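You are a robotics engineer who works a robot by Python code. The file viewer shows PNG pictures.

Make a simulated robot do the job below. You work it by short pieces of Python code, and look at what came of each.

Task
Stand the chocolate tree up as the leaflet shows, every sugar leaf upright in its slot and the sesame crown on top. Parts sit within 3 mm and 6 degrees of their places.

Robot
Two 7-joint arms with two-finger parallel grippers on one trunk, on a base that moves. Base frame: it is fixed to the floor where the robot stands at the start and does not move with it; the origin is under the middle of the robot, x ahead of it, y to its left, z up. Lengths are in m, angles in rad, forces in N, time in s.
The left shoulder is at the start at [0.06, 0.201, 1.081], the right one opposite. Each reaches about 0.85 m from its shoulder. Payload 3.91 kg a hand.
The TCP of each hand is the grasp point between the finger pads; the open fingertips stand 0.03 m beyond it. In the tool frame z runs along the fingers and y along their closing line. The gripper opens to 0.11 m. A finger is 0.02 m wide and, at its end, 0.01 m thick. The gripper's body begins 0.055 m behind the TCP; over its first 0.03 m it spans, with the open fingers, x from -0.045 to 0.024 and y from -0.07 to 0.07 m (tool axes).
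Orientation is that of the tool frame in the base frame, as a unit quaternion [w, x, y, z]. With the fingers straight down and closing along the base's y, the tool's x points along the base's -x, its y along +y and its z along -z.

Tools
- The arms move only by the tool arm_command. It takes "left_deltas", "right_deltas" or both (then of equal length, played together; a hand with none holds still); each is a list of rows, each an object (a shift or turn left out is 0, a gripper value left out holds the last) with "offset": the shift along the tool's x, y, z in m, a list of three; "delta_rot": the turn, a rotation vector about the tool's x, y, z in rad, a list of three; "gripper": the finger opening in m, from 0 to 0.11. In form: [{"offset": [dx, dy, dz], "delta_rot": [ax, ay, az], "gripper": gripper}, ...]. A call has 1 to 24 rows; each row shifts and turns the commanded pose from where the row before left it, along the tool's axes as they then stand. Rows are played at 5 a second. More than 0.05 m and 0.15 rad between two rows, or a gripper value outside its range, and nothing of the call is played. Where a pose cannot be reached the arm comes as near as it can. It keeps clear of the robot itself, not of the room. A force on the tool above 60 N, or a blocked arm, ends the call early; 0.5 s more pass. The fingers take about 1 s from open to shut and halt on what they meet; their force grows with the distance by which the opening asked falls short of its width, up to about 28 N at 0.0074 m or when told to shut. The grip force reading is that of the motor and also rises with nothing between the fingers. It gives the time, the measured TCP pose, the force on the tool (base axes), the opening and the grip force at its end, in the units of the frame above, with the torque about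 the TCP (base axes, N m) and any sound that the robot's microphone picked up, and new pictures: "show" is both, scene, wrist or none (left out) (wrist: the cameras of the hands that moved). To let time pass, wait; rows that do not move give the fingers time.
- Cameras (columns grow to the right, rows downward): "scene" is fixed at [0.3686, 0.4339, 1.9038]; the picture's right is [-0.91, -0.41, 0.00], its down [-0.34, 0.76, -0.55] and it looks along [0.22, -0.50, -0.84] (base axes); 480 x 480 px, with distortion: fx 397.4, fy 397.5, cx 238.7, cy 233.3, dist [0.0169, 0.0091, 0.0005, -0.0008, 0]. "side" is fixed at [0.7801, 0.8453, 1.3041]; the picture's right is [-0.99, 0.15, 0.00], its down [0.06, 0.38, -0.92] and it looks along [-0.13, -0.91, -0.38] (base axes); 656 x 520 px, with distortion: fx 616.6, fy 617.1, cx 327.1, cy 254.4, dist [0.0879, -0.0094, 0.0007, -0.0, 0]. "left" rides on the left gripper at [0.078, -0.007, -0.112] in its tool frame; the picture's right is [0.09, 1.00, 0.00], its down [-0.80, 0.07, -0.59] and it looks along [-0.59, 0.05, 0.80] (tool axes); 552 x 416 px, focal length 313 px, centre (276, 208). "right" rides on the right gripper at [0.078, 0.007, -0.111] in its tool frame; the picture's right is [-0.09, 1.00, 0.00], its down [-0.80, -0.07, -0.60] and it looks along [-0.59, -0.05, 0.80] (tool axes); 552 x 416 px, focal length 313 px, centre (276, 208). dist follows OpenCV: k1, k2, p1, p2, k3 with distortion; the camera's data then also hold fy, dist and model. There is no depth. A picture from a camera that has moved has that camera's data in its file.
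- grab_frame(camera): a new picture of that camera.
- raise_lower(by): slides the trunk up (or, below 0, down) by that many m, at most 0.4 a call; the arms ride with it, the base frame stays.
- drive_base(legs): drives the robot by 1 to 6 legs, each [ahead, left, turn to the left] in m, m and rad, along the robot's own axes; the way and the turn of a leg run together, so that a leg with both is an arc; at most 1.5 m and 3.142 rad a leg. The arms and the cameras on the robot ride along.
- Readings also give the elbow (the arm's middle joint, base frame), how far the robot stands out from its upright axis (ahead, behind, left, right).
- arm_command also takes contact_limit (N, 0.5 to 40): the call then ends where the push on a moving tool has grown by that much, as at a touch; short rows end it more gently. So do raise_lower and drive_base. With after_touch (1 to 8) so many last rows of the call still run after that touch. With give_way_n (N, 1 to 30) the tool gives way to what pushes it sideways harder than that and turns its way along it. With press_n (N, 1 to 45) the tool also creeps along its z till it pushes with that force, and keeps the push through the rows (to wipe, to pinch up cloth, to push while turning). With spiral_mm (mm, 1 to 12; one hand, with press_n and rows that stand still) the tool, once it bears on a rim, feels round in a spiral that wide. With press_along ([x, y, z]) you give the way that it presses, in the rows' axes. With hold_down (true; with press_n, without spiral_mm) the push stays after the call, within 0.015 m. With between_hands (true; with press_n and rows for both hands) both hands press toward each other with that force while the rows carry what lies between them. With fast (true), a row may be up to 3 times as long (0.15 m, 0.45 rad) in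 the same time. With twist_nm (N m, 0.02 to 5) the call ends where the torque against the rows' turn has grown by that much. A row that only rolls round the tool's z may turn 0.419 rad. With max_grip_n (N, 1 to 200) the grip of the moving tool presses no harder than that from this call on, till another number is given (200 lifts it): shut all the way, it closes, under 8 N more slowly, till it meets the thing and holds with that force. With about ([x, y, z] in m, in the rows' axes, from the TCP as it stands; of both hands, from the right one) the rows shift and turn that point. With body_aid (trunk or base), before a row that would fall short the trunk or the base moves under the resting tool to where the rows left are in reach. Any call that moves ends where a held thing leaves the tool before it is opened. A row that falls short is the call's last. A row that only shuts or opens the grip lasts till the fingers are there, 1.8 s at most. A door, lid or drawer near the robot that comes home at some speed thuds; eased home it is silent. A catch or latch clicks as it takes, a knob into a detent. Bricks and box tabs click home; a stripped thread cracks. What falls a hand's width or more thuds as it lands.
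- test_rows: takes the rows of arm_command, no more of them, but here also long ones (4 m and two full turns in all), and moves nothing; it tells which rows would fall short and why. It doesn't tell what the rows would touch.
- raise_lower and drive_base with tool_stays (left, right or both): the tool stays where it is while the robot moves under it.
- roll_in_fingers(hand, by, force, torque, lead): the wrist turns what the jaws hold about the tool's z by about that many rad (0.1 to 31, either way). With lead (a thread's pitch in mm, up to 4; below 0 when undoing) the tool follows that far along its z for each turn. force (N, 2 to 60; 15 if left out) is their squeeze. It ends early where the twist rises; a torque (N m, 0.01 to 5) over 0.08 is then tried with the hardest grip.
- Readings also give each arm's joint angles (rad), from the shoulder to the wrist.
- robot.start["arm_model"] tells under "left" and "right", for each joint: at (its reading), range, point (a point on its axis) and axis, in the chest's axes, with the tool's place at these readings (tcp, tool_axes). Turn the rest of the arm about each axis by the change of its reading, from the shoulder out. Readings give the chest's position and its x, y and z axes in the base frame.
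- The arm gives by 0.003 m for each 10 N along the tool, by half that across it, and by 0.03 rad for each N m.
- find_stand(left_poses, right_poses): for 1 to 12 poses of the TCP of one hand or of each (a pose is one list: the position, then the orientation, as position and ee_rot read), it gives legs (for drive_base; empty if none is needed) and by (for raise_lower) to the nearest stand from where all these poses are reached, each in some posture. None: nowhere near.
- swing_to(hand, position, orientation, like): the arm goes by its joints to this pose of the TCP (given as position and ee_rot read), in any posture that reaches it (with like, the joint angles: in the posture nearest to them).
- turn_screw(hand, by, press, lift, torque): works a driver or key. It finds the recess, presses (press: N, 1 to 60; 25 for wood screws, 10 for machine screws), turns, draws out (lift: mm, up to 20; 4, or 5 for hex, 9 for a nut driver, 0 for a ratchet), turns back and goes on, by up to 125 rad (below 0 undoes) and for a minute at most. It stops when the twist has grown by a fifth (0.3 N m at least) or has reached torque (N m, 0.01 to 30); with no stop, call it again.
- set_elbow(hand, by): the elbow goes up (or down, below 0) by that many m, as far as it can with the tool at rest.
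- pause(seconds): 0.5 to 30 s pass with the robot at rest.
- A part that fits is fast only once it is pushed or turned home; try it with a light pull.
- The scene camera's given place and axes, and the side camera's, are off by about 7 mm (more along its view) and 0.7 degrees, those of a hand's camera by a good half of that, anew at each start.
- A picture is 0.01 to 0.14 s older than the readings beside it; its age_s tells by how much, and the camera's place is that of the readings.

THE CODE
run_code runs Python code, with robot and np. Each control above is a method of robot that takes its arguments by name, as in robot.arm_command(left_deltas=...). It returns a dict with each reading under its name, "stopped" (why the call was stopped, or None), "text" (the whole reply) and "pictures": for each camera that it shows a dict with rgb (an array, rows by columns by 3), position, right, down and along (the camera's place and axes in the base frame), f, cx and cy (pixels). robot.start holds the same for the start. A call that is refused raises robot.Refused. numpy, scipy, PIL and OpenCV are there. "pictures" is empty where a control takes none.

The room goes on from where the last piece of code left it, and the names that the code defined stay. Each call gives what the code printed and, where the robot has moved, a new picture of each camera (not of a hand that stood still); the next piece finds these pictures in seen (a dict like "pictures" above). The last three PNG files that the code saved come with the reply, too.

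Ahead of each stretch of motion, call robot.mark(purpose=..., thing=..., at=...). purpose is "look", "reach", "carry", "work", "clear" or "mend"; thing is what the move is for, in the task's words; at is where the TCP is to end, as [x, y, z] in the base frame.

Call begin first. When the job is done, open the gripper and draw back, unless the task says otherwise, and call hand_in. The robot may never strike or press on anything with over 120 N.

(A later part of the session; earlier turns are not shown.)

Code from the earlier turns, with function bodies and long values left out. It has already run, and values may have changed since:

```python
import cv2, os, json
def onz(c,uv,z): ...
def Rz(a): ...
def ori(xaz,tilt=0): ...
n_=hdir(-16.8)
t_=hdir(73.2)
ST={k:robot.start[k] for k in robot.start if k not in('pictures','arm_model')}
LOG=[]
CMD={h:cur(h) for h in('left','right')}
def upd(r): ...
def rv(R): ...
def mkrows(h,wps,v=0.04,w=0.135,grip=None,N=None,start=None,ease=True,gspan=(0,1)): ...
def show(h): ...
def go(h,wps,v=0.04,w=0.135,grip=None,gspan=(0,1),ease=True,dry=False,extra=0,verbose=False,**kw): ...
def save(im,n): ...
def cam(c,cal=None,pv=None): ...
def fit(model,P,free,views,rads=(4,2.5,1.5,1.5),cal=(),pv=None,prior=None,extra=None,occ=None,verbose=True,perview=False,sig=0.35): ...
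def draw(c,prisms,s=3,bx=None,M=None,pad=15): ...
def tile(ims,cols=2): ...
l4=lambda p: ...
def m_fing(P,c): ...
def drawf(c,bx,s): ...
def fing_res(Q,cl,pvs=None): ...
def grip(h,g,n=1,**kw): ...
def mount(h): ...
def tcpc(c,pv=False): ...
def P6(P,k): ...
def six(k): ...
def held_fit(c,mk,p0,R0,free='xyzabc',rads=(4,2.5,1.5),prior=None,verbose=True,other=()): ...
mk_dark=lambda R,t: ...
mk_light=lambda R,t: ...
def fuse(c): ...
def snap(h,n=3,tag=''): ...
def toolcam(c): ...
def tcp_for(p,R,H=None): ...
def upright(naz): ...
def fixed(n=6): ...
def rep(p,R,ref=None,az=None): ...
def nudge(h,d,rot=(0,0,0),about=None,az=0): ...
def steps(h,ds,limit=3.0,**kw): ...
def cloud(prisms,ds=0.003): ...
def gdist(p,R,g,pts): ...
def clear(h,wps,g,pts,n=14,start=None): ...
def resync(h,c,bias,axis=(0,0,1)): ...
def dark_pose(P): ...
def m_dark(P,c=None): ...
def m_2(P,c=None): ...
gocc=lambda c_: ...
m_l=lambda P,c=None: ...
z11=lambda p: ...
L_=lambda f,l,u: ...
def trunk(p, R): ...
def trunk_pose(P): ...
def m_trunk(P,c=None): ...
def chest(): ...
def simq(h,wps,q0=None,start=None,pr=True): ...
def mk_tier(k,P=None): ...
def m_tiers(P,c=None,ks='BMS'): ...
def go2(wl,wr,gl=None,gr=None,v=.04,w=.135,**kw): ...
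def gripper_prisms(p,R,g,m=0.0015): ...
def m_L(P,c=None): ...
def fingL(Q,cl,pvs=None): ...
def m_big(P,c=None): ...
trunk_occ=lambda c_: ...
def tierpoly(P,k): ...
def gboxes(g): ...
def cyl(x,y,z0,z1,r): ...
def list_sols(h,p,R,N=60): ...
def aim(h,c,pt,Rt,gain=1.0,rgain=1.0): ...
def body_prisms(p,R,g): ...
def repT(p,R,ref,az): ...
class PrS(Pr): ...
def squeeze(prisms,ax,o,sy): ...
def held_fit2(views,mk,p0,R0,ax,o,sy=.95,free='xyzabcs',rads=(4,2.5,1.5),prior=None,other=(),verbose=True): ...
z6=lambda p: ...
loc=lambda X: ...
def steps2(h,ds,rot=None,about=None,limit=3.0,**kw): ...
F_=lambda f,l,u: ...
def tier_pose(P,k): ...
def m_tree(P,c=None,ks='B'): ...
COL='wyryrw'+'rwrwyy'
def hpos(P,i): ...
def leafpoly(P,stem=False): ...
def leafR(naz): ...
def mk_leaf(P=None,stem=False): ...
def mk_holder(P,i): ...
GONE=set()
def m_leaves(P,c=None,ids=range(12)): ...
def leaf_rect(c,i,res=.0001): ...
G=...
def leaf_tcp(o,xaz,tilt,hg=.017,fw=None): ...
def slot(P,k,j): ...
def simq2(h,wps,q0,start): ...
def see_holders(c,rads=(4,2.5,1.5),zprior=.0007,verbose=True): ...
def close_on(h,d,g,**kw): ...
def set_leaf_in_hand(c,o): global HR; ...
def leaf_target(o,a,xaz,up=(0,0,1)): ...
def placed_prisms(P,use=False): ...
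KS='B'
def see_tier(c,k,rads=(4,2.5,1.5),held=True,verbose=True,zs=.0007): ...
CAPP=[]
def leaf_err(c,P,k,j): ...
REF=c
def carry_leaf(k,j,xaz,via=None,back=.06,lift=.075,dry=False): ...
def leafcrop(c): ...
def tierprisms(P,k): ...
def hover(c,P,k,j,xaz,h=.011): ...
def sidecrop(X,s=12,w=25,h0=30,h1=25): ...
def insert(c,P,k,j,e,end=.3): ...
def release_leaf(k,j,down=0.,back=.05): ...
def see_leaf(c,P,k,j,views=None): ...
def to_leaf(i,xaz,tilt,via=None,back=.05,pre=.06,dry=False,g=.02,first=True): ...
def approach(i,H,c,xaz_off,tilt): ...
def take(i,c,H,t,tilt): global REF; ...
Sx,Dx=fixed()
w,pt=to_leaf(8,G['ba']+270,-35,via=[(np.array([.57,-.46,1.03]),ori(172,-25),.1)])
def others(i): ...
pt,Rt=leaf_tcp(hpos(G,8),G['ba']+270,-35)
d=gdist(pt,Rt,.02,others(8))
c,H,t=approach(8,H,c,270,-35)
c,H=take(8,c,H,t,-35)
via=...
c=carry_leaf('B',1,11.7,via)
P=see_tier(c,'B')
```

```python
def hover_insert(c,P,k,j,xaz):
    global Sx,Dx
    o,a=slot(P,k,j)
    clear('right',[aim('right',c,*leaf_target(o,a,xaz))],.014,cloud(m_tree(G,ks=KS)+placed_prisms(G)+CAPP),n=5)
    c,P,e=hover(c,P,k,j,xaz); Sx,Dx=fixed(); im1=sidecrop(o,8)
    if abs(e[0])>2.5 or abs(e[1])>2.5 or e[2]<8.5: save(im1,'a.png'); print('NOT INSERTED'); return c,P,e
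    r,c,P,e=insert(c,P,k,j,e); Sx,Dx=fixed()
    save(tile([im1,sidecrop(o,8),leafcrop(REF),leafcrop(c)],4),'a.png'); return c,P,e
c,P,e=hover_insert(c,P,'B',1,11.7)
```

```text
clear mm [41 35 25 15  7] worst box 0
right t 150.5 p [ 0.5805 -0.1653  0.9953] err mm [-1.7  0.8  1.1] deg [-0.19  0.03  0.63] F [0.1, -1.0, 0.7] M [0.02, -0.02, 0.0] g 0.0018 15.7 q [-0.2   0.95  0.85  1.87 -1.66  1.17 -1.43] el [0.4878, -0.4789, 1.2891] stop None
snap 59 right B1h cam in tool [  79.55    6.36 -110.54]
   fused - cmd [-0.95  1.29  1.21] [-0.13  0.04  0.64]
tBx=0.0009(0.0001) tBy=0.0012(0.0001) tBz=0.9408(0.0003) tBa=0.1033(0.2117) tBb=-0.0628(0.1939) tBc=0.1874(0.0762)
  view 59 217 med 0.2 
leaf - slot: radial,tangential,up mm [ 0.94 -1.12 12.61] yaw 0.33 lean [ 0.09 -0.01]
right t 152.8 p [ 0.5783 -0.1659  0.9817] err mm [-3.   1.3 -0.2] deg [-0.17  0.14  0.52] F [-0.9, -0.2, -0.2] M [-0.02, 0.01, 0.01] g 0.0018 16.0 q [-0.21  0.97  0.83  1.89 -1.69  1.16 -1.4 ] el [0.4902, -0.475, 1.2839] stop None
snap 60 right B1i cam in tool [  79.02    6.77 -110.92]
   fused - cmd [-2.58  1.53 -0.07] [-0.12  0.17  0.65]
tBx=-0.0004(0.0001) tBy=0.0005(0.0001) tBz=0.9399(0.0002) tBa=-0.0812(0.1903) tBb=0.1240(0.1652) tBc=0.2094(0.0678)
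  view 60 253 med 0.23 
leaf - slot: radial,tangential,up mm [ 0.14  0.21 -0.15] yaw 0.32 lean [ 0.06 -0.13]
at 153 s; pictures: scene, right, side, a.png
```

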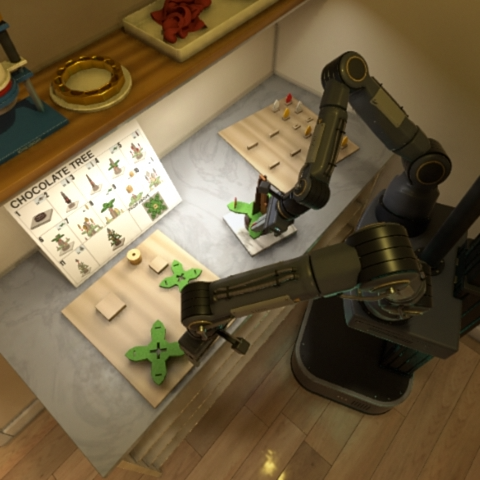

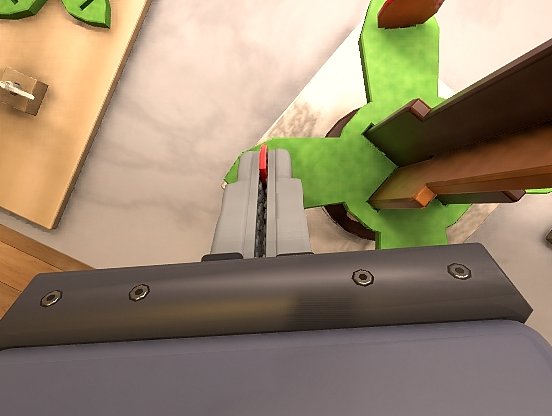

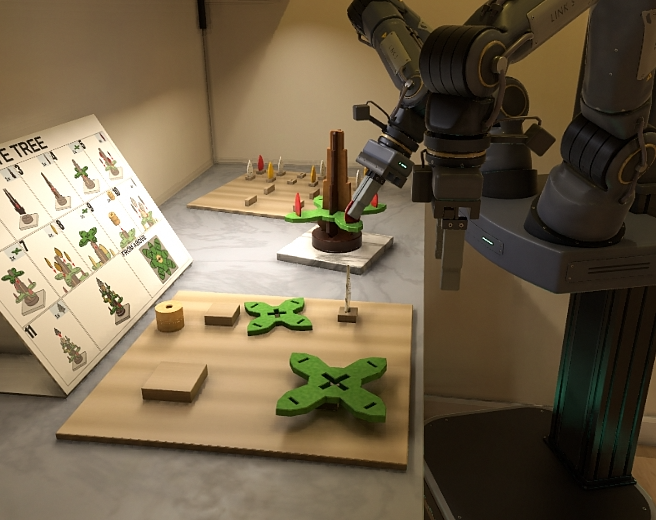

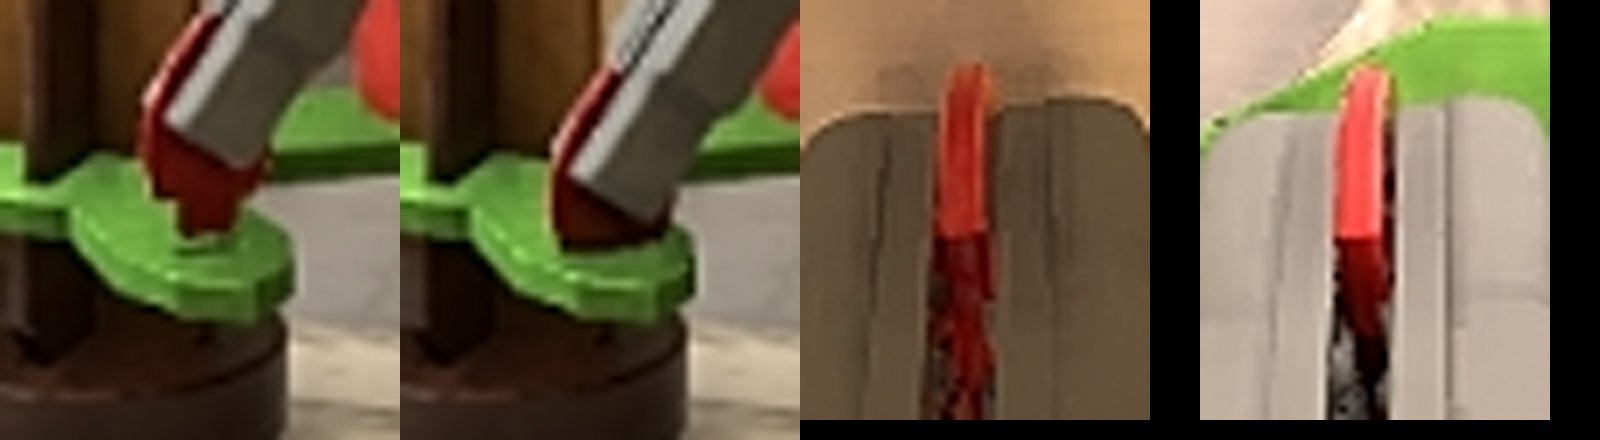

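```python
robot.mark(purpose='clear',thing='red sugar leaf',at=(CMD['right'][0]-.05*CMD['right'][1][:,2]).tolist())
c,P=release_leaf('B',1,0); see_leaf(c,P,'B',1)
w,pt=to_leaf(6,G['ba']+270,-35,via=[(np.array([.49,-.21,1.06]),ori(365,-35),.05),(np.array([.48,-.33,1.06]),ori(345,-30),.1),(np.array([.60,-.60,1.04]),ori(290,-25),.1)])
pt,Rt=leaf_tcp(hpos(G,6),G['ba']+270,-35); d=gdist(pt,Rt,.02,others(6)); print(np.round(np.array(d)*1e3))
go('right',w,dry=True)
```

```text
right t 153.6 p [ 0.5787 -0.166   0.9819] err mm [-2.6  1.2 -0. ] deg [-0.25  0.17  0.01] F [0.3, 0.0, 0.4] M [-0.02, -0.02, 0.04] g 0.0139 0.1 q [-0.21  0.97  0.82  1.88 -1.68  1.16 -1.39] el [0.4913, -0.4707, 1.2851] stop None
snap 61 right B1o cam in tool [  79.      6.85 -110.93]
   fused - cmd [-2.22  1.4   0.12] [-0.2   0.21  0.14]
tBx=-0.0004(0.0001) tBy=0.0004(0.0001) tBz=0.9398(0.0002) tBa=-0.0777(0.1744) tBb=0.1474(0.1605) tBc=0.2202(0.0612)
  view 61 260 med 0.21 
hx=0.0003(0.0005) hz=-0.0002(0.0002) ha=0.2333(0.3034) hc=0.0442(0.8896)
  view 61 50 med 0.3 
leaf lean radial,tangential deg [ 0.23 -0.04] offset [-0.2   0.27  0.  ]
clear mm [  7  33  50  59  72 105 125 141 126  96  74  55  35  30] worst box 10
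end [ 0.55  1.13  0.43  0.66 -1.31  1.55 -1.15] margin 0.39 elbow t -0.52..-0.31 z 1.16 err 0.0002 22 [ 0.55  1.13  0.43  0.66 -1.31  1.55 -1.15]
[ 29.  30. 130.  75. 140. 109.  29.  12.  28.  30.  12.  28.  30.]
22 rows
every row is in reach
at 154 s; pictures: scene, right, side
```

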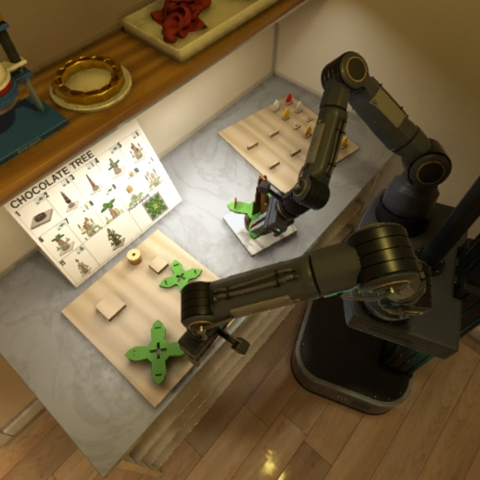

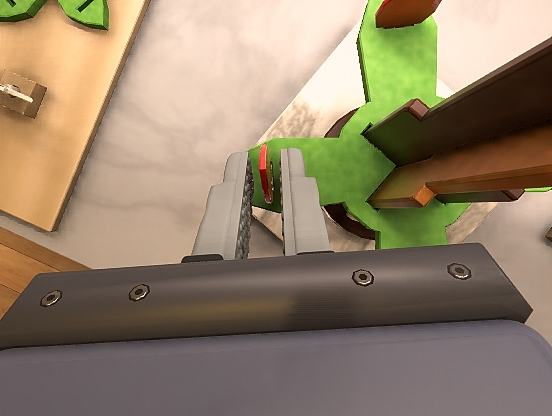

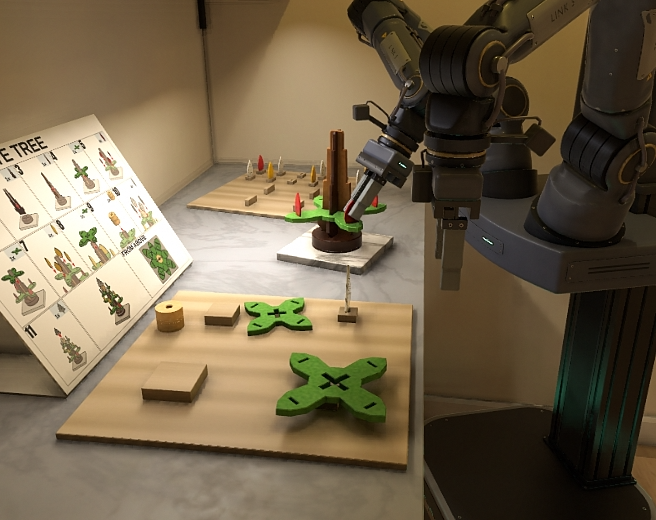

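```python
robot.mark(purpose='reach',thing='red sugar leaf',at=pt.tolist())
r=go('right',w,grip=.02,gspan=(.25,1))
c=snap('right',4,'h6pre'); H=see_holders(c)
print(np.round(hpos(H,6)-hpos(G,6),4))
```

```text
right t 158.5 p [ 0.7502 -0.7773  0.966 ] err mm [ 1.2 -0.1  1. ] deg [-0.15  0.21  0.38] F [-0.4, 0.1, 0.6] M [-0.03, 0.02, 0.02] g 0.0199 0.1 q [ 0.45  1.1   0.41  0.6  -1.28  1.65 -1.18] el [0.5013, -0.6373, 1.1843] stop None
snap 62 right h6pre cam in tool [  77.06    6.14 -111.94]
   fused - cmd [2.   0.29 1.06] [-0.15  0.12  0.39]
dux=0.0005(0.0001) duy=-0.0010(0.0001) dz=0.0005(0.0001) dan=0.1427(0.0447)
  view 62 468 med 0.23 
[ 0.0004 -0.0009  0.0005]
at 158 s; pictures: scene, right, side
```

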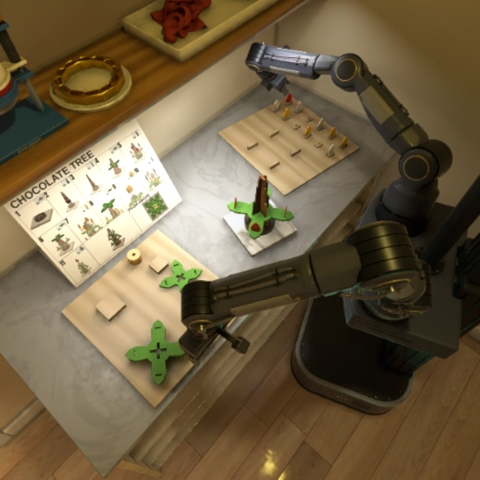

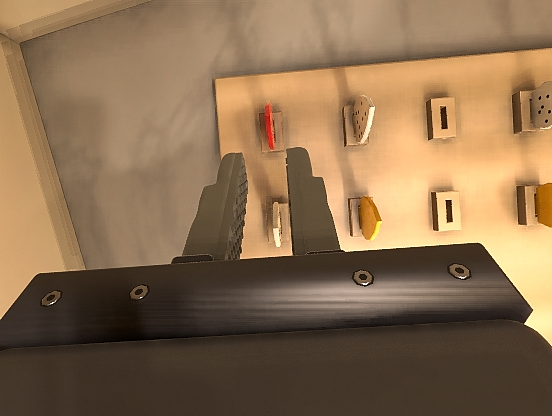

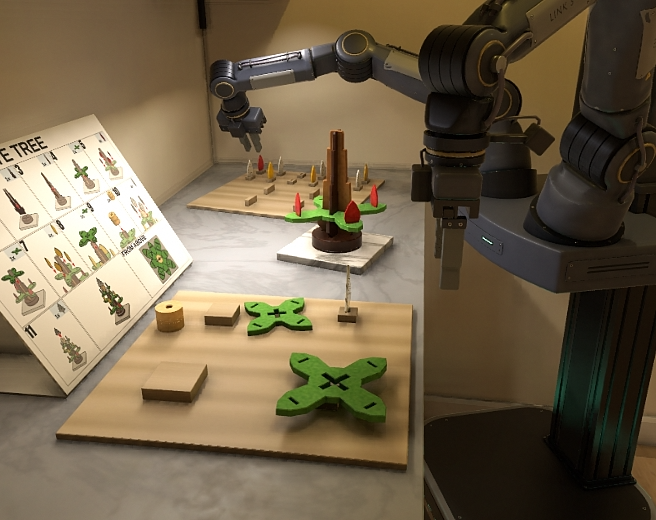

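```python
c,H,t=approach(6,H,c,270,-35)
assert abs(t[1])<.003 and abs(t[0]+.0033)<.004 and abs(t[2]-.0277)<.004
c,H=take(6,c,H,t,-35)
via=[(np.array([.60,-.56,1.03]),ori(305,-27),.12)]
carry_leaf('B',3,11.7,via,dry=True)
save(leafcrop(c),'a.png')
```

```text
right t 160.6 p [ 0.7336 -0.8075  0.9152] err mm [2.6 1.1 0. ] deg [-0.29  0.17  0.4 ] F [0.6, 0.1, 0.6] M [-0.02, 0.02, -0.01] g 0.0199 0.0 q [ 0.55  1.13  0.44  0.68 -1.32  1.55 -1.13] el [0.4888, -0.6613, 1.1661] stop None
snap 63 right h6at cam in tool [  77.43    7.95 -111.2 ]
   fused - cmd [ 2.06  1.66 -0.2 ] [-0.27  0.21  0.37]
dux=-0.0002(0.0002) duy=-0.0006(0.0001) dz=0.0005(0.0001) dan=0.1314(0.0802)
  view 63 273 med 0.31 
leaf mid in tool mm [-1.86  0.11 27.11]
right t 161.8 p [ 0.7335 -0.8073  0.9154] err mm [ 3.   2.  -1.1] deg [-0.1  -0.14  0.4 ] F [0.5, 0.3, 0.1] M [-0.02, -0.01, 0.02] g 0.0021 17.7 q [ 0.55  1.12  0.44  0.69 -1.32  1.54 -1.13] el [0.4885, -0.6641, 1.1691] stop None
mean F [-0.03, 0.1, -0.09]
snap 64 right h6g cam in tool [  78.29    7.08 -112.34]
   fused - cmd [ 2.82  2.31 -0.58] [-0.08 -0.1   0.38]
dux=0.0006(0.0003) duy=0.0000(0.0001) dz=0.0003(0.0003) dan=0.1502(0.1083)
  view 64 182 med 0.24 
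leaf mid in tool mm [-2.85 -0.45 27.77]
held [-12.56   0.05  41.73]
clear mm [ 12  49  57  57  77  80  95 120 150 133 107  83  58  49] worst box 7
end [ 0.27  0.69  0.9   2.12 -1.7   0.92 -1.61] margin 0.40 elbow t -0.53..-0.45 z 1.17 err 0.0001 21
leaf clearance 0.0089
21 rows
every row is in reach
at 162 s; pictures: scene, right, side, a.png
```

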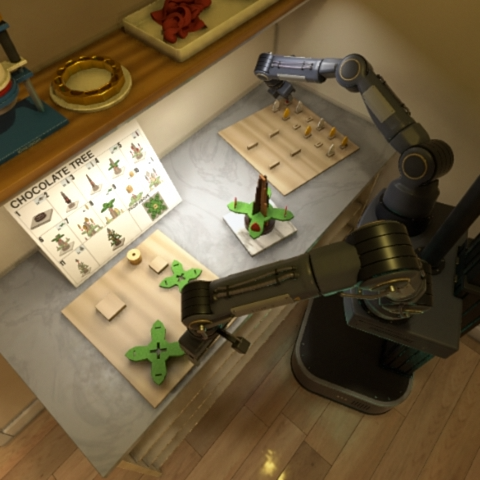

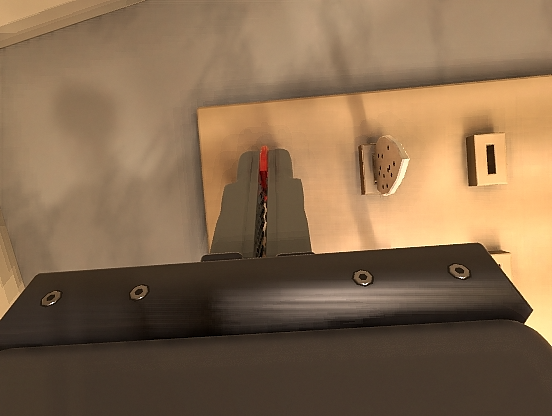

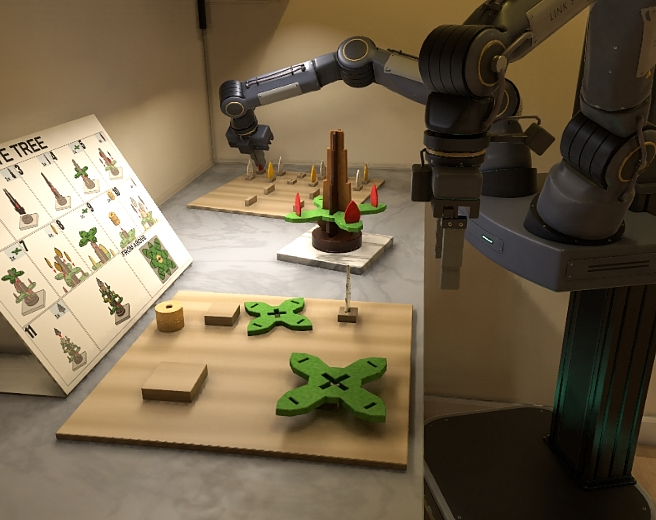

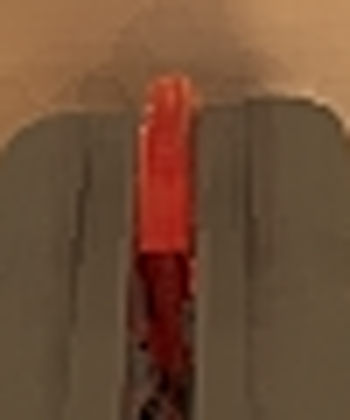

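```python
c=carry_leaf('B',3,11.7,via); P=see_tier(c,'B')
save(tile([leafcrop(REF),leafcrop(c)]),'a.png')
save(draw(c,mk_tier('B')(*tier_pose(P,'B')[::-1]),800),'b.png')
```

```text
clear mm [ 12  49  57  57  77  80  95 120 150 133 107  83  58  49] worst box 7
end [ 0.27  0.69  0.9   2.12 -1.7   0.92 -1.61] margin 0.40 elbow t -0.53..-0.45 z 1.17 err 0.0001 21
leaf clearance 0.0089
right t 166.5 p [ 0.5756 -0.3209  1.0424] err mm [-2.   2.1 -0.3] deg [0.21 0.11 0.4 ] F [-0.5, 0.5, -0.6] M [0.02, 0.01, -0.01] g 0.002 11.7 q [ 0.31  0.5   1.04  2.17 -1.45  0.92 -1.71] el [0.3763, -0.6167, 1.3468] stop None
snap 65 right B3a cam in tool [  78.95    6.54 -110.29]
   fused - cmd [-1.51  2.26 -0.47] [0.19 0.13 0.38]
tBx=-0.0004(0.0001) tBy=0.0009(0.0001) tBz=0.9400(0.0002) tBa=0.0415(0.1565) tBb=0.0195(0.1753) tBc=0.4064(0.0598)
  view 65 269 med 0.14
at 166 s; pictures: scene, right, side, a.png, b.png
```

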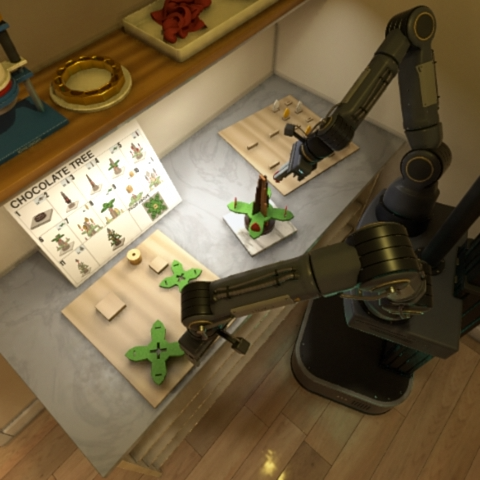

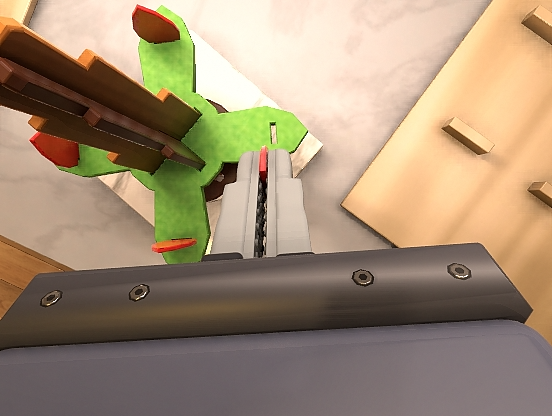

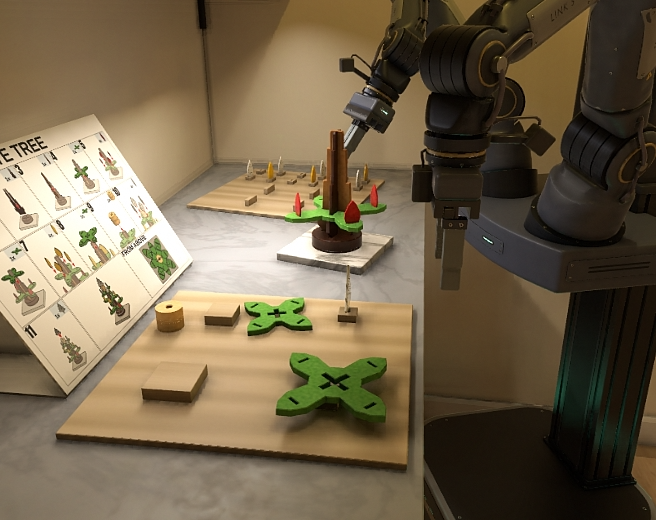

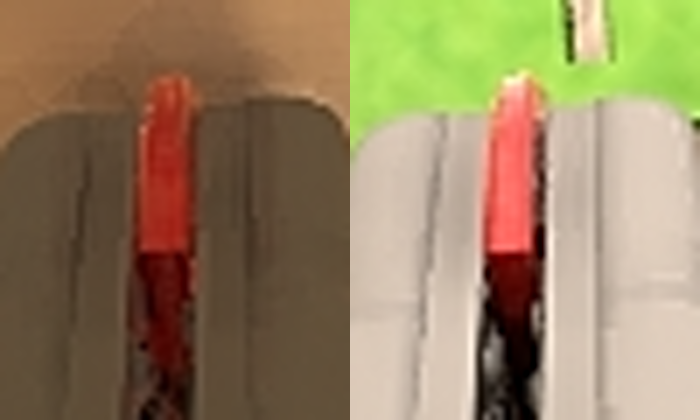

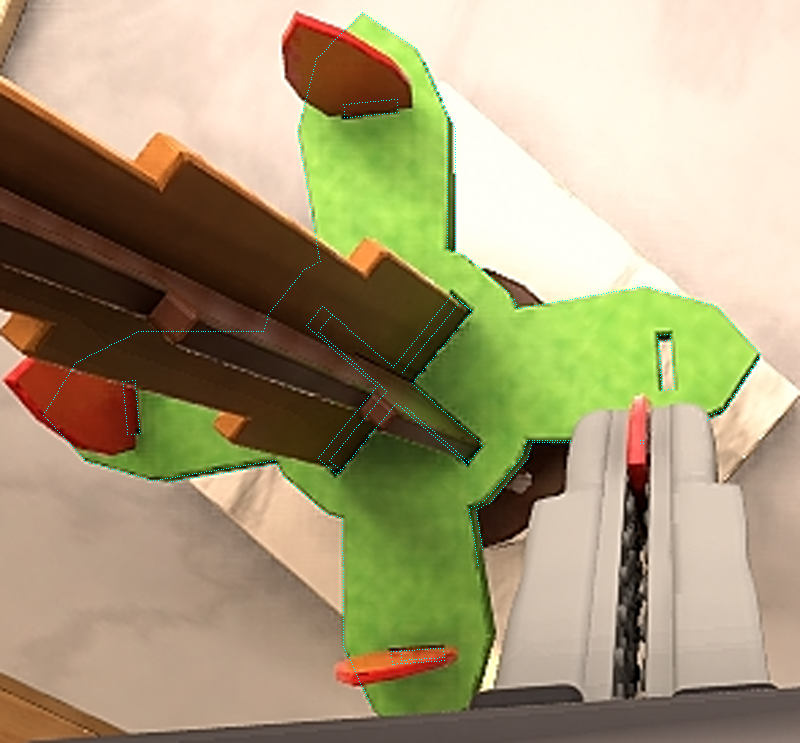

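```python
c,P,e=hover_insert(c,P,'B',3,11.7)
```

```text
clear mm [41 34 23 14  7] worst box 0
right t 168.6 p [ 0.6127 -0.3163  0.9932] err mm [-0.7  0.5 -0.1] deg [0.29 0.23 0.55] F [-0.3, 0.0, -0.4] M [0.0, 0.0, 0.0] g 0.002 11.7 q [ 0.27  0.69  0.9   2.12 -1.68  0.92 -1.62] el [0.4336, -0.6103, 1.3126] stop None
snap 66 right B3h cam in tool [  77.49    6.02 -111.17]
   fused - cmd [-1.09  0.76 -0.3 ] [0.25 0.27 0.54]
tBx=-0.0006(0.0001) tBy=0.0010(0.0001) tBz=0.9401(0.0002) tBa=0.0997(0.1591) tBb=0.0700(0.1761) tBc=0.4423(0.0620)
  view 66 231 med 0.16 
leaf - slot: radial,tangential,up mm [ 1.62  0.02 11.13] yaw 0.12 lean [0.09 0.12]
right t 170.8 p [ 0.611  -0.3142  0.9819] err mm [-2.   1.1 -0.6] deg [0.21 0.22 0.41] F [-0.6, -0.7, 0.3] M [-0.01, -0.05, 0.02] g 0.002 11.2 q [ 0.26  0.72  0.88  2.12 -1.73  0.92 -1.58] el [0.4378, -0.6026, 1.3107] stop None
snap 67 right B3i cam in tool [  80.09    7.04 -110.57]
   fused - cmd [-1.12  1.09 -0.28] [0.2  0.27 0.4 ]
tBx=-0.0008(0.0001) tBy=0.0008(0.0001) tBz=0.9403(0.0002) tBa=0.1440(0.1459) tBb=0.0973(0.1677) tBc=0.5077(0.0542)
  view 67 246 med 0.17 
leaf - slot: radial,tangential,up mm [-0.22  0.26  0.15] yaw -0.08 lean [0.04 0.13]
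at 171 s; pictures: scene, right, side, a.png
```

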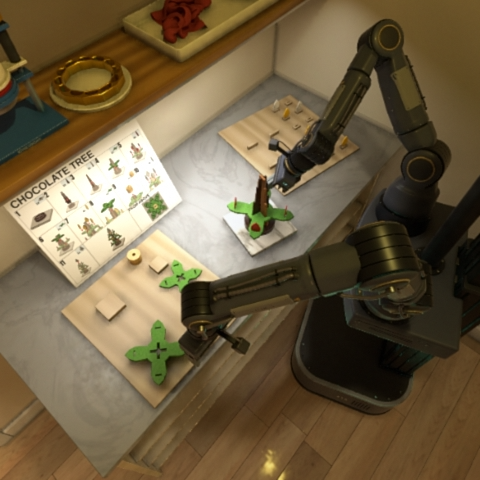

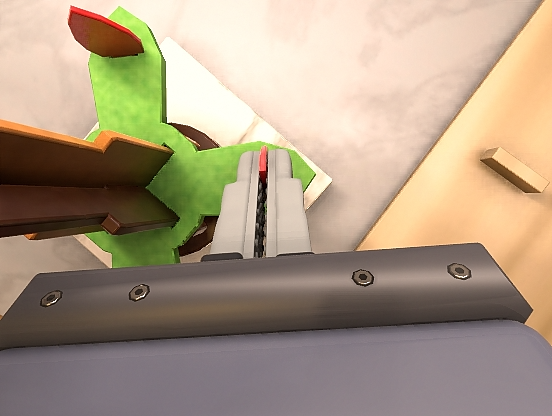

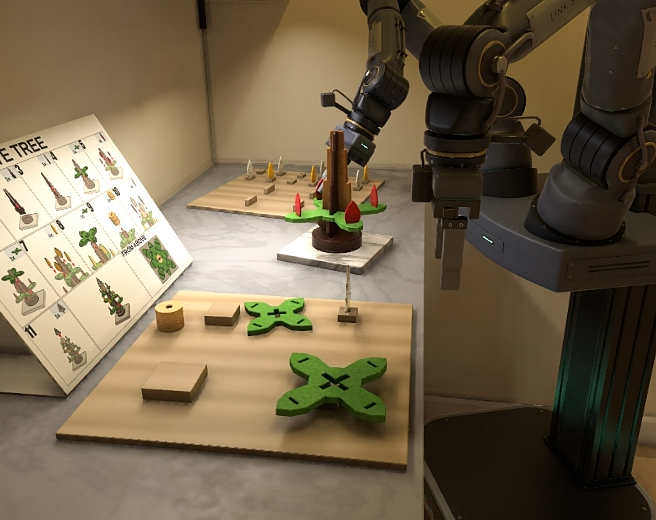

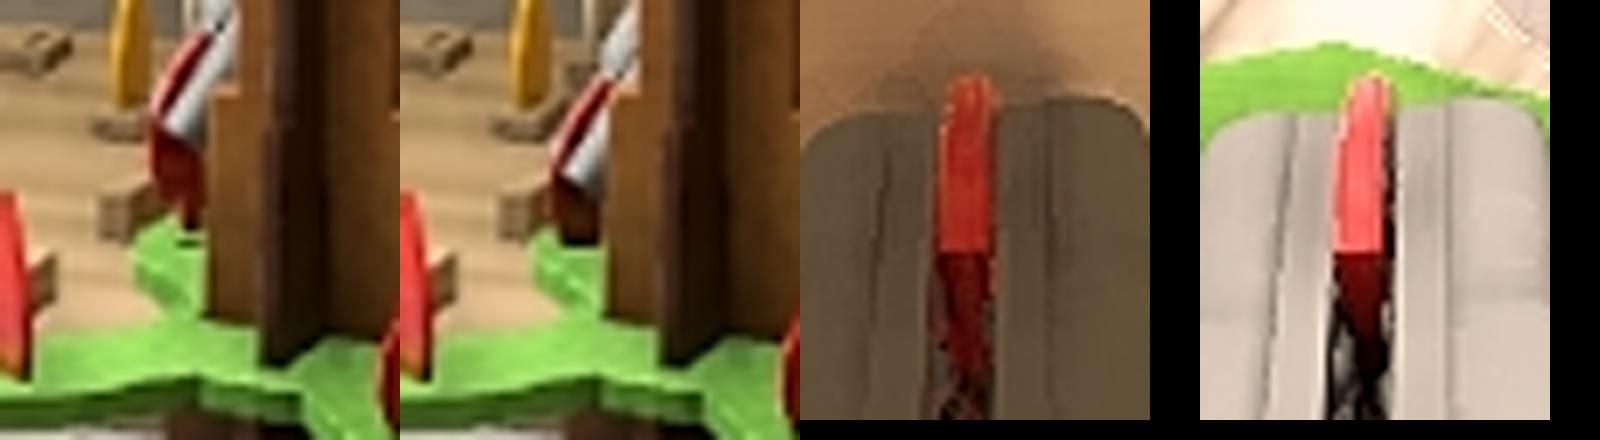

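```python
robot.mark(purpose='clear',thing='red sugar leaf',at=(CMD['right'][0]-.05*CMD['right'][1][:,2]).tolist())
c,P=release_leaf('B',3,0); see_leaf(c,P,'B',3)
save(cv2.resize(LOG[62]['rgb'][:200,:276],None,fx=4,fy=4,interpolation=cv2.INTER_CUBIC),'a.png')
```

```text
right t 171.6 p [ 0.6111 -0.3138  0.9824] err mm [-1.9  1.5 -0.1] deg [0.17 0.33 0.52] F [0.7, -0.3, 0.3] M [0.01, 0.0, 0.01] g 0.0143 0.0 q [ 0.26  0.72  0.88  2.12 -1.73  0.92 -1.59] el [0.4378, -0.6026, 1.3107] stop None
snap 68 right B3o cam in tool [  79.9     7.02 -110.59]
   fused - cmd [-1.01  1.5   0.17] [0.15 0.34 0.46]
tBx=-0.0009(0.0001) tBy=0.0008(0.0001) tBz=0.9403(0.0002) tBa=0.1903(0.1564) tBb=0.0650(0.1615) tBc=0.5426(0.0722)
  view 68 233 med 0.17 
hx=0.0002(0.0005) hz=0.0004(0.0001) ha=-1.0401(0.2505) hc=-0.3392(0.8755)
  view 68 52 med 0.25 
leaf lean radial,tangential deg [-1.04  0.34] offset [0.38 0.2  0.  ]
at 172 s; pictures: scene, right, side, a.png
```

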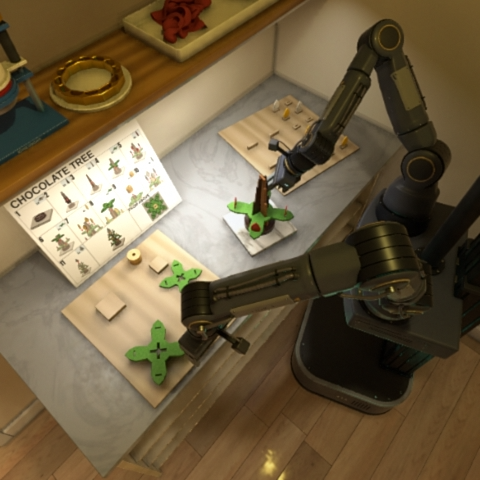

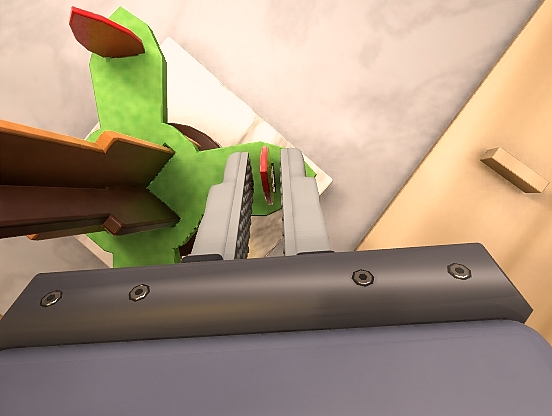

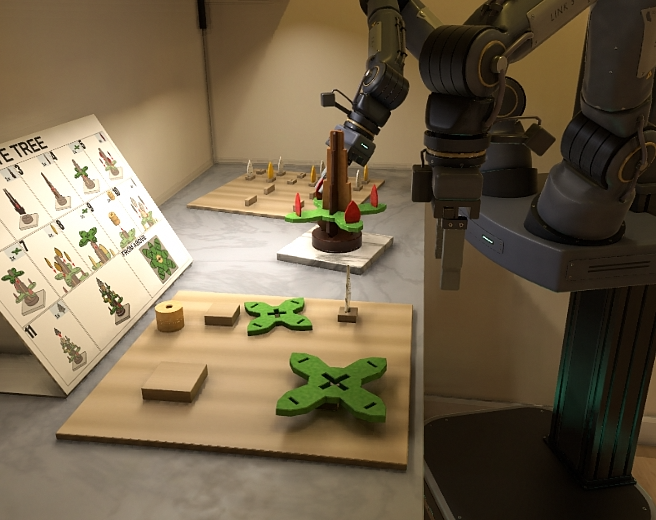

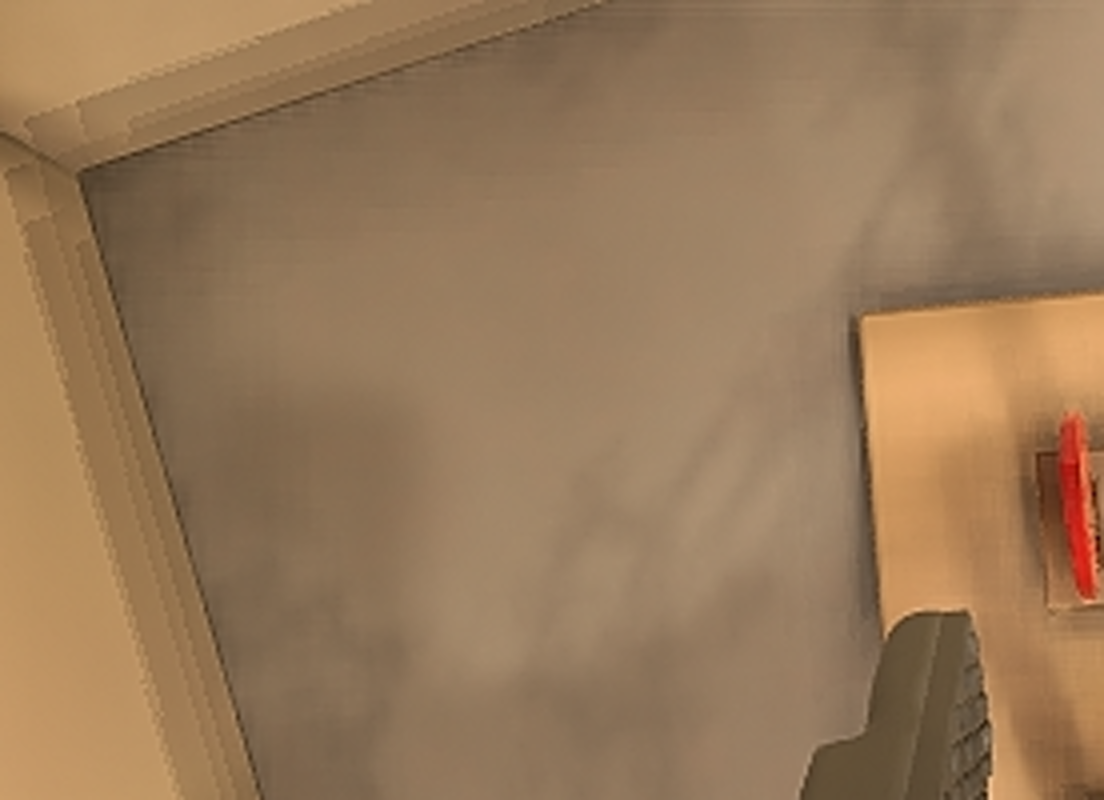

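```python
X=onz(cam(LOG[62]),np.array([[80,172],[600,3],[260,795]])/4.,.858); print(np.round(X,3),np.round(X@t_,3),np.round(X@n_,3))
print(np.round(gboxes(.02),3))
qv=None
for i in (1,3,10,11,0,5,7,9):
    p,R=leaf_tcp(hpos(G,i),G['ba']+270,0)
    B=gboxes(.02); cor=np.array([[b[a],b[2+bb],b[4+cc]] for b in B for a in (0,1) for bb in (0,1) for cc in (0,1)])
    W=p+cor@R.T
    w=[(np.array([.58,-.45,1.05]),ori(305,-15),.1),(p+[0,0,.06],R),(p,R)]
    q,s=simq2('right',w,ST['right_joint angles'],CMD['right'])
    print(i,COL[i],'min t',round((W@t_).min(),3),'n',round(p@n_,3),s)
```

```text
[[ 0.855 -0.99   0.858]
 [ 0.75  -0.959  0.858]
 [ 0.892 -0.868  0.858]] [-0.7   -0.701 -0.573] [1.104 0.995 1.104]
[[-0.025  0.025 -0.064  0.064 -0.105 -0.054]
 [-0.045 -0.02  -0.02   0.02  -0.105 -0.06 ]
 [ 0.066  0.108 -0.018  0.018 -0.146 -0.104]
 [-0.036  0.036 -0.036  0.036 -0.17  -0.105]
 [-0.055  0.055 -0.055  0.055 -0.26  -0.17 ]
 [ 0.02   0.08  -0.01   0.01  -0.15  -0.12 ]
 [-0.024  0.024 -0.055  0.055 -0.075 -0.054]
 [-0.01   0.01   0.01   0.02  -0.055  0.03 ]
 [-0.01   0.01   0.01   0.026 -0.055  0.01 ]
 [-0.012  0.012  0.01   0.031 -0.055 -0.012]
 [-0.01   0.01  -0.02  -0.01  -0.055  0.03 ]
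 [-0.01   0.01  -0.026 -0.01  -0.055  0.01 ]
 [-0.012  0.012 -0.031 -0.01  -0.055 -0.012]]
1 y min t -0.608 n 0.886 end [ 0.8   0.86  0.62  1.12 -0.83  1.23 -1.14] margin 0.53 elbow t -0.56..-0.45 z 1.23 err 0.0003
3 y min t -0.584 n 0.769 end [ 0.93  0.58  0.61  1.69 -0.8   0.97 -0.96] margin 0.53 elbow t -0.58..-0.45 z 1.30 err 0.0003
10 y min t -0.635 n 0.697 end [ 1.12  0.4   0.58  1.91 -0.71  0.82 -1.14] margin 0.53 elbow t -0.58..-0.45 z 1.31 err 0.0001
11 y min t -0.623 n 0.638 end [ 1.16  0.26  0.54  2.12 -0.67  0.69 -1.16] margin 0.53 elbow t -0.56..-0.45 z 1.31 err 0.0001
0 w min t -0.62 n 0.945 end [ 0.7   1.05  0.62  0.69 -0.86  1.4  -1.29] margin 0.53 elbow t -0.54..-0.45 z 1.18 err 0.0003
5 w min t -0.56 n 0.651 end [ 0.99  0.32  0.6   2.14 -0.78  0.74 -0.85] margin 0.51 elbow t -0.55..-0.45 z 1.31 err 0.0003
7 w min t -0.672 n 0.873 end [ 0.92  0.84  0.61  1.1  -0.8   1.23 -1.28] margin 0.53 elbow t -0.59..-0.45 z 1.23 err 0.0003
9 w min t -0.647 n 0.756 end [ 1.07  0.54  0.6   1.67 -0.74  0.95 -1.16] margin 0.53 elbow t -0.59..-0.45 z 1.31 err 0.0003
at 172 s; pictures: none, as the robot has not moved
```

```python
wr,pt=to_leaf(3,G['ba']+270,0,via=[(np.array([.575,-.46,1.04]),ori(315,-18),.1)])
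pM=np.array([G['Mx'],G['My'],G['Mz']]); RM=ori(G['Ma']+135,0)
wl=[(pM+[0,0,.03+.045],RM)]
obsL=cloud(mk_tier('M')(Rz(G['Ma']),pM))
clear('left',wl,.08,obsL,n=6); print(simq2('left',wl+[(pM+[0,0,.024],RM)],ST['left_joint angles'],CMD['left'])[1])
robot.mark(purpose='reach',thing='middle tier',at=(pM+[0,0,.024]).tolist())
rr=mkrows('right',wr,grip=.02,gspan=(.3,1)); N=len(rr); rl=mkrows('left',wl,N=N)
tr=robot.test_rows(left_deltas=rl,right_deltas=rr)['text']; print(N,tr); assert 'every row' in tr
r=upd(robot.arm_command(left_deltas=rl,right_deltas=rr)); CMD['left']=(wl[-1][0],wl[-1][1]); CMD['right']=(wr[-1][0],wr[-1][1]); show('left'); show('right')
cl=snap('left',4,'Mpre'); cr=snap('right',4,'h3pre'); Sx,Dx=fixed()
```

```text
clear mm [  7  26  35  54  78 100 121 136 128 109  94  67  45  35] worst box 0
end [ 0.92  0.58  0.6   1.69 -0.79  0.97 -0.97] margin 0.48 elbow t -0.57..-0.45 z 1.30 err 0.0003 20 [ 0.92  0.58  0.6   1.69 -0.79  0.97 -0.97]
clear mm [120 101  84  70  57  45] worst box 7
end [ 0.38  0.93 -0.22  0.9  -0.15  1.16 -0.74] margin 0.77 elbow t 0.16..0.23 z 1.24 err 0.0003
20 every row is in reach
left t 176.6 p [0.686  0.2406 0.9652] err mm [-1.7 -1.  -0. ] deg [-0.13 -0.1  -0.23] F [-0.6, 0.2, 0.1] M [-0.03, 0.01, -0.02] g 0.0796 0.0 q [ 0.35  0.85 -0.22  0.87 -0.15  1.27 -0.75] el [0.4225, 0.0975, 1.2638] stop None
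right t 176.6 p [ 0.6007 -0.6749  0.9804] err mm [ 1.8  1.4 -0.8] deg [-0.1  -0.06  0.25] F [-0.4, -0.2, -0.4] M [-0.01, -0.02, 0.0] g 0.0203 0.0 q [ 0.92  0.46  0.65  1.65 -0.69  1.1  -1.04] el [0.3193, -0.6826, 1.3269] stop None
snap 69 left Mpre cam in tool [  77.2    -6.01 -110.36]
   fused - cmd [-1.5  -0.49 -0.46] [-0.1  -0.08 -0.11]
snap 70 right h3pre cam in tool [  76.97    6.09 -112.33]
   fused - cmd [ 2.39  1.76 -0.26] [-0.08 -0.05  0.22]
at 177 s; pictures: scene, right, left, side
```

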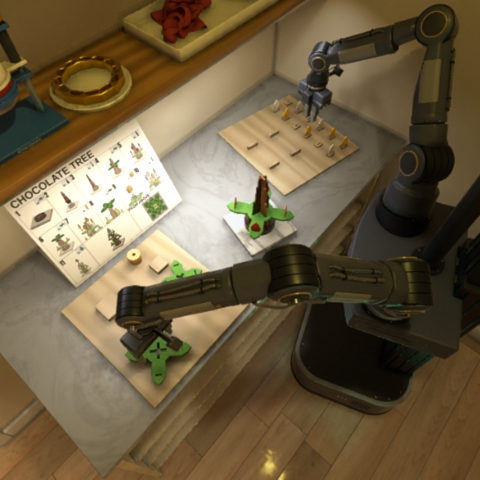

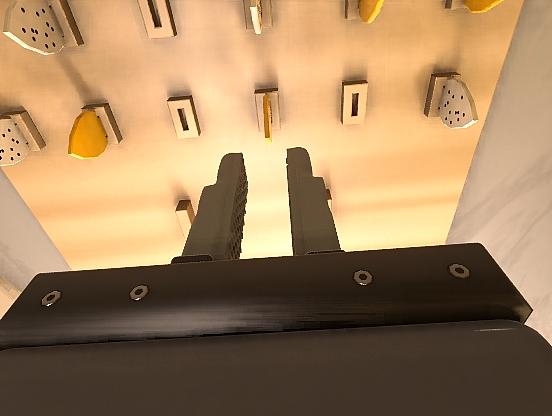

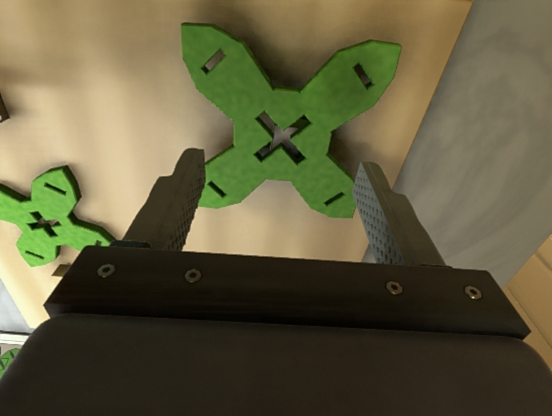

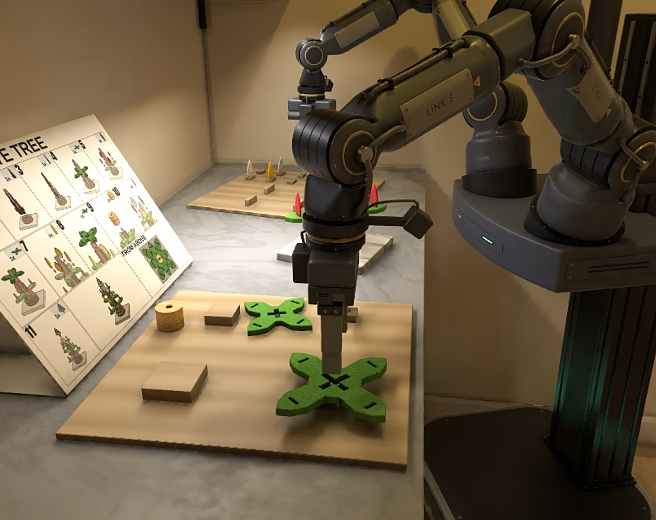

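```python
cl['pv']=None
mM=lambda P,c=None: mk_tier('M',P)(Rz(P['Ma']),np.array([P['Mx'],P['My'],P['Mz']]))
PM=fit(mM,G,['Mx','My','Mz','Ma'],[cl],prior={'Mz':(G['Mz'],.001)})
PM2=fit(mM,PM,['Mx','My','Ma','MR','Mrh','Mw0','Mrm','Mwm','Mr2','Mw2','Mrs','Mca','Mhf'],[cl],rads=(2.5,1.5,1.5))
save(draw(cl,mM(PM2),900),'a.png')
pp=np.array(tierpoly(PM2,'M')[0])@Rz(-45)[:2,:2].T; print(np.round(pp[4:12]*1e3,1))
```

```text
Mx=0.6875(0.0001) My=0.2417(0.0001) Mz=0.8910(0.0002) Ma=31.3161(0.0485)
  view 69 497 med 0.28 
Mx=0.6875(0.0000) My=0.2416(0.0001) Ma=31.2927(0.0506) MR=0.0838(0.0003) Mrh=0.0316(0.0005) Mw0=0.0159(0.0001) Mrm=0.0561(0.0004) Mwm=0.0190(0.0001) Mr2=0.0729(0.0005) Mw2=0.0120(0.0003) Mrs=0.0605(0.0001) Mca=0.0208(0.0002) Mhf=0.0310(0.0001)
  view 69 502 med 0.27 
[[ 60.  -43.1]
 [ 53.1 -26.3]
 [ 30.5  -8.1]
 [ 31.   -6. ]
 [ 31.    6. ]
 [ 30.5   8.1]
 [ 53.1  26.3]
 [ 60.   43.1]]
at 177 s; pictures: a.png
```

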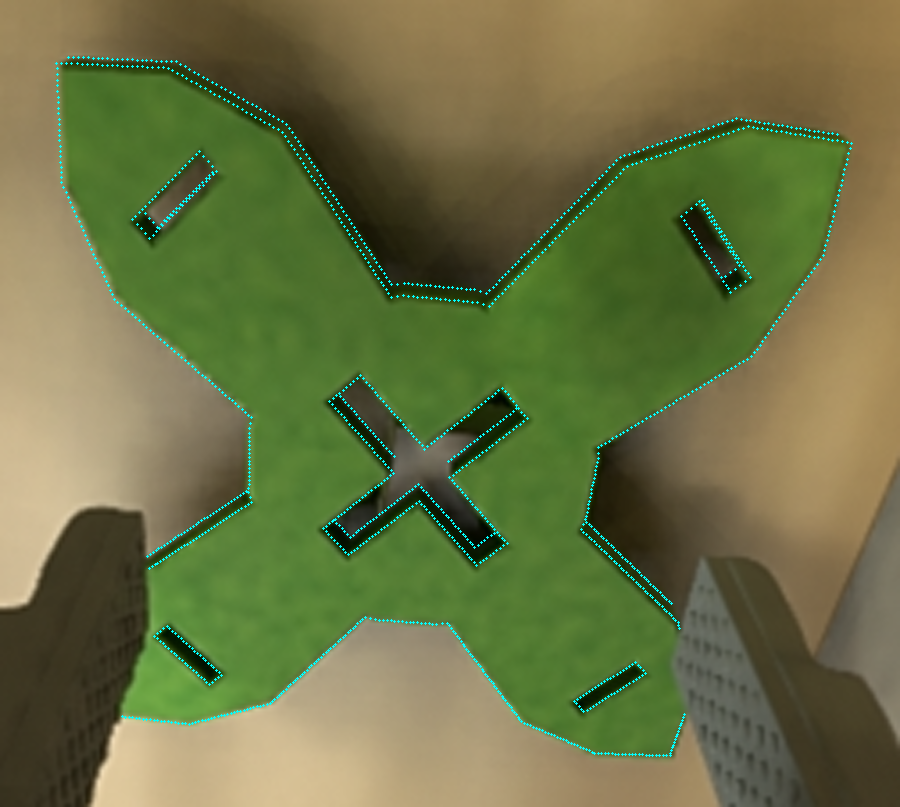

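```python
for k in ['MR','Mrh','Mw0','Mrm','Mwm','Mr2','Mw2','Mrs','Mca','Mhf']: G[k]=PM2[k]
pM=np.array([PM2['Mx'],PM2['My'],PM2['Mz']]); RM=ori(PM2['Ma']+135,0)
go('left',[aim('left',cl,pM+[0,0,.0244],RM)],v=.02)
cl=snap('left',4,'Mat'); cl['pv']=None; Sx,Dx=fixed()
PM=fit(mM,PM2,['Mx','My','Mz','Ma'],[cl],rads=(3,2,1.5),prior={'Mz':(PM2['Mz'],.001)})
pM=np.array([PM['Mx'],PM['My'],PM['Mz']]); t=cl['R'].T@(pM-cl['tcp']); print('tier top centre in tool',np.round(t*1e3,2),'rot',np.round(np.degrees(rv(ori(PM['Ma']+135,0)@cl['R'].T)),2))
save(draw(cl,mM(PM),900),'a.png'); save(sidecrop(pM,8,60,45,45),'b.png')
```

```text
left t 178.1 p [0.687  0.2418 0.9158] err mm [-2.  -0.3 -0.1] deg [-0.23 -0.18 -0.19] F [-0.3, 0.0, 0.1] M [0.02, 0.02, -0.03] g 0.0796 0.1 q [ 0.38  0.92 -0.21  0.9  -0.15  1.17 -0.75] el [0.4328, 0.1033, 1.2439] stop None
snap 71 left Mat cam in tool [  76.66   -5.67 -111.86]
   fused - cmd [-1.44  0.15  0.27] [-0.21 -0.19 -0.11]
Mx=0.6874(0.0001) My=0.2423(0.0000) Mz=0.8911(0.0001) Ma=31.2585(0.0392)
  view 71 523 med 0.31 
tier top centre in tool [ 0.22  0.04 25.08] rot [ 0.11  0.1  -0.03]
at 178 s; pictures: scene, left, side, a.png, b.png
```

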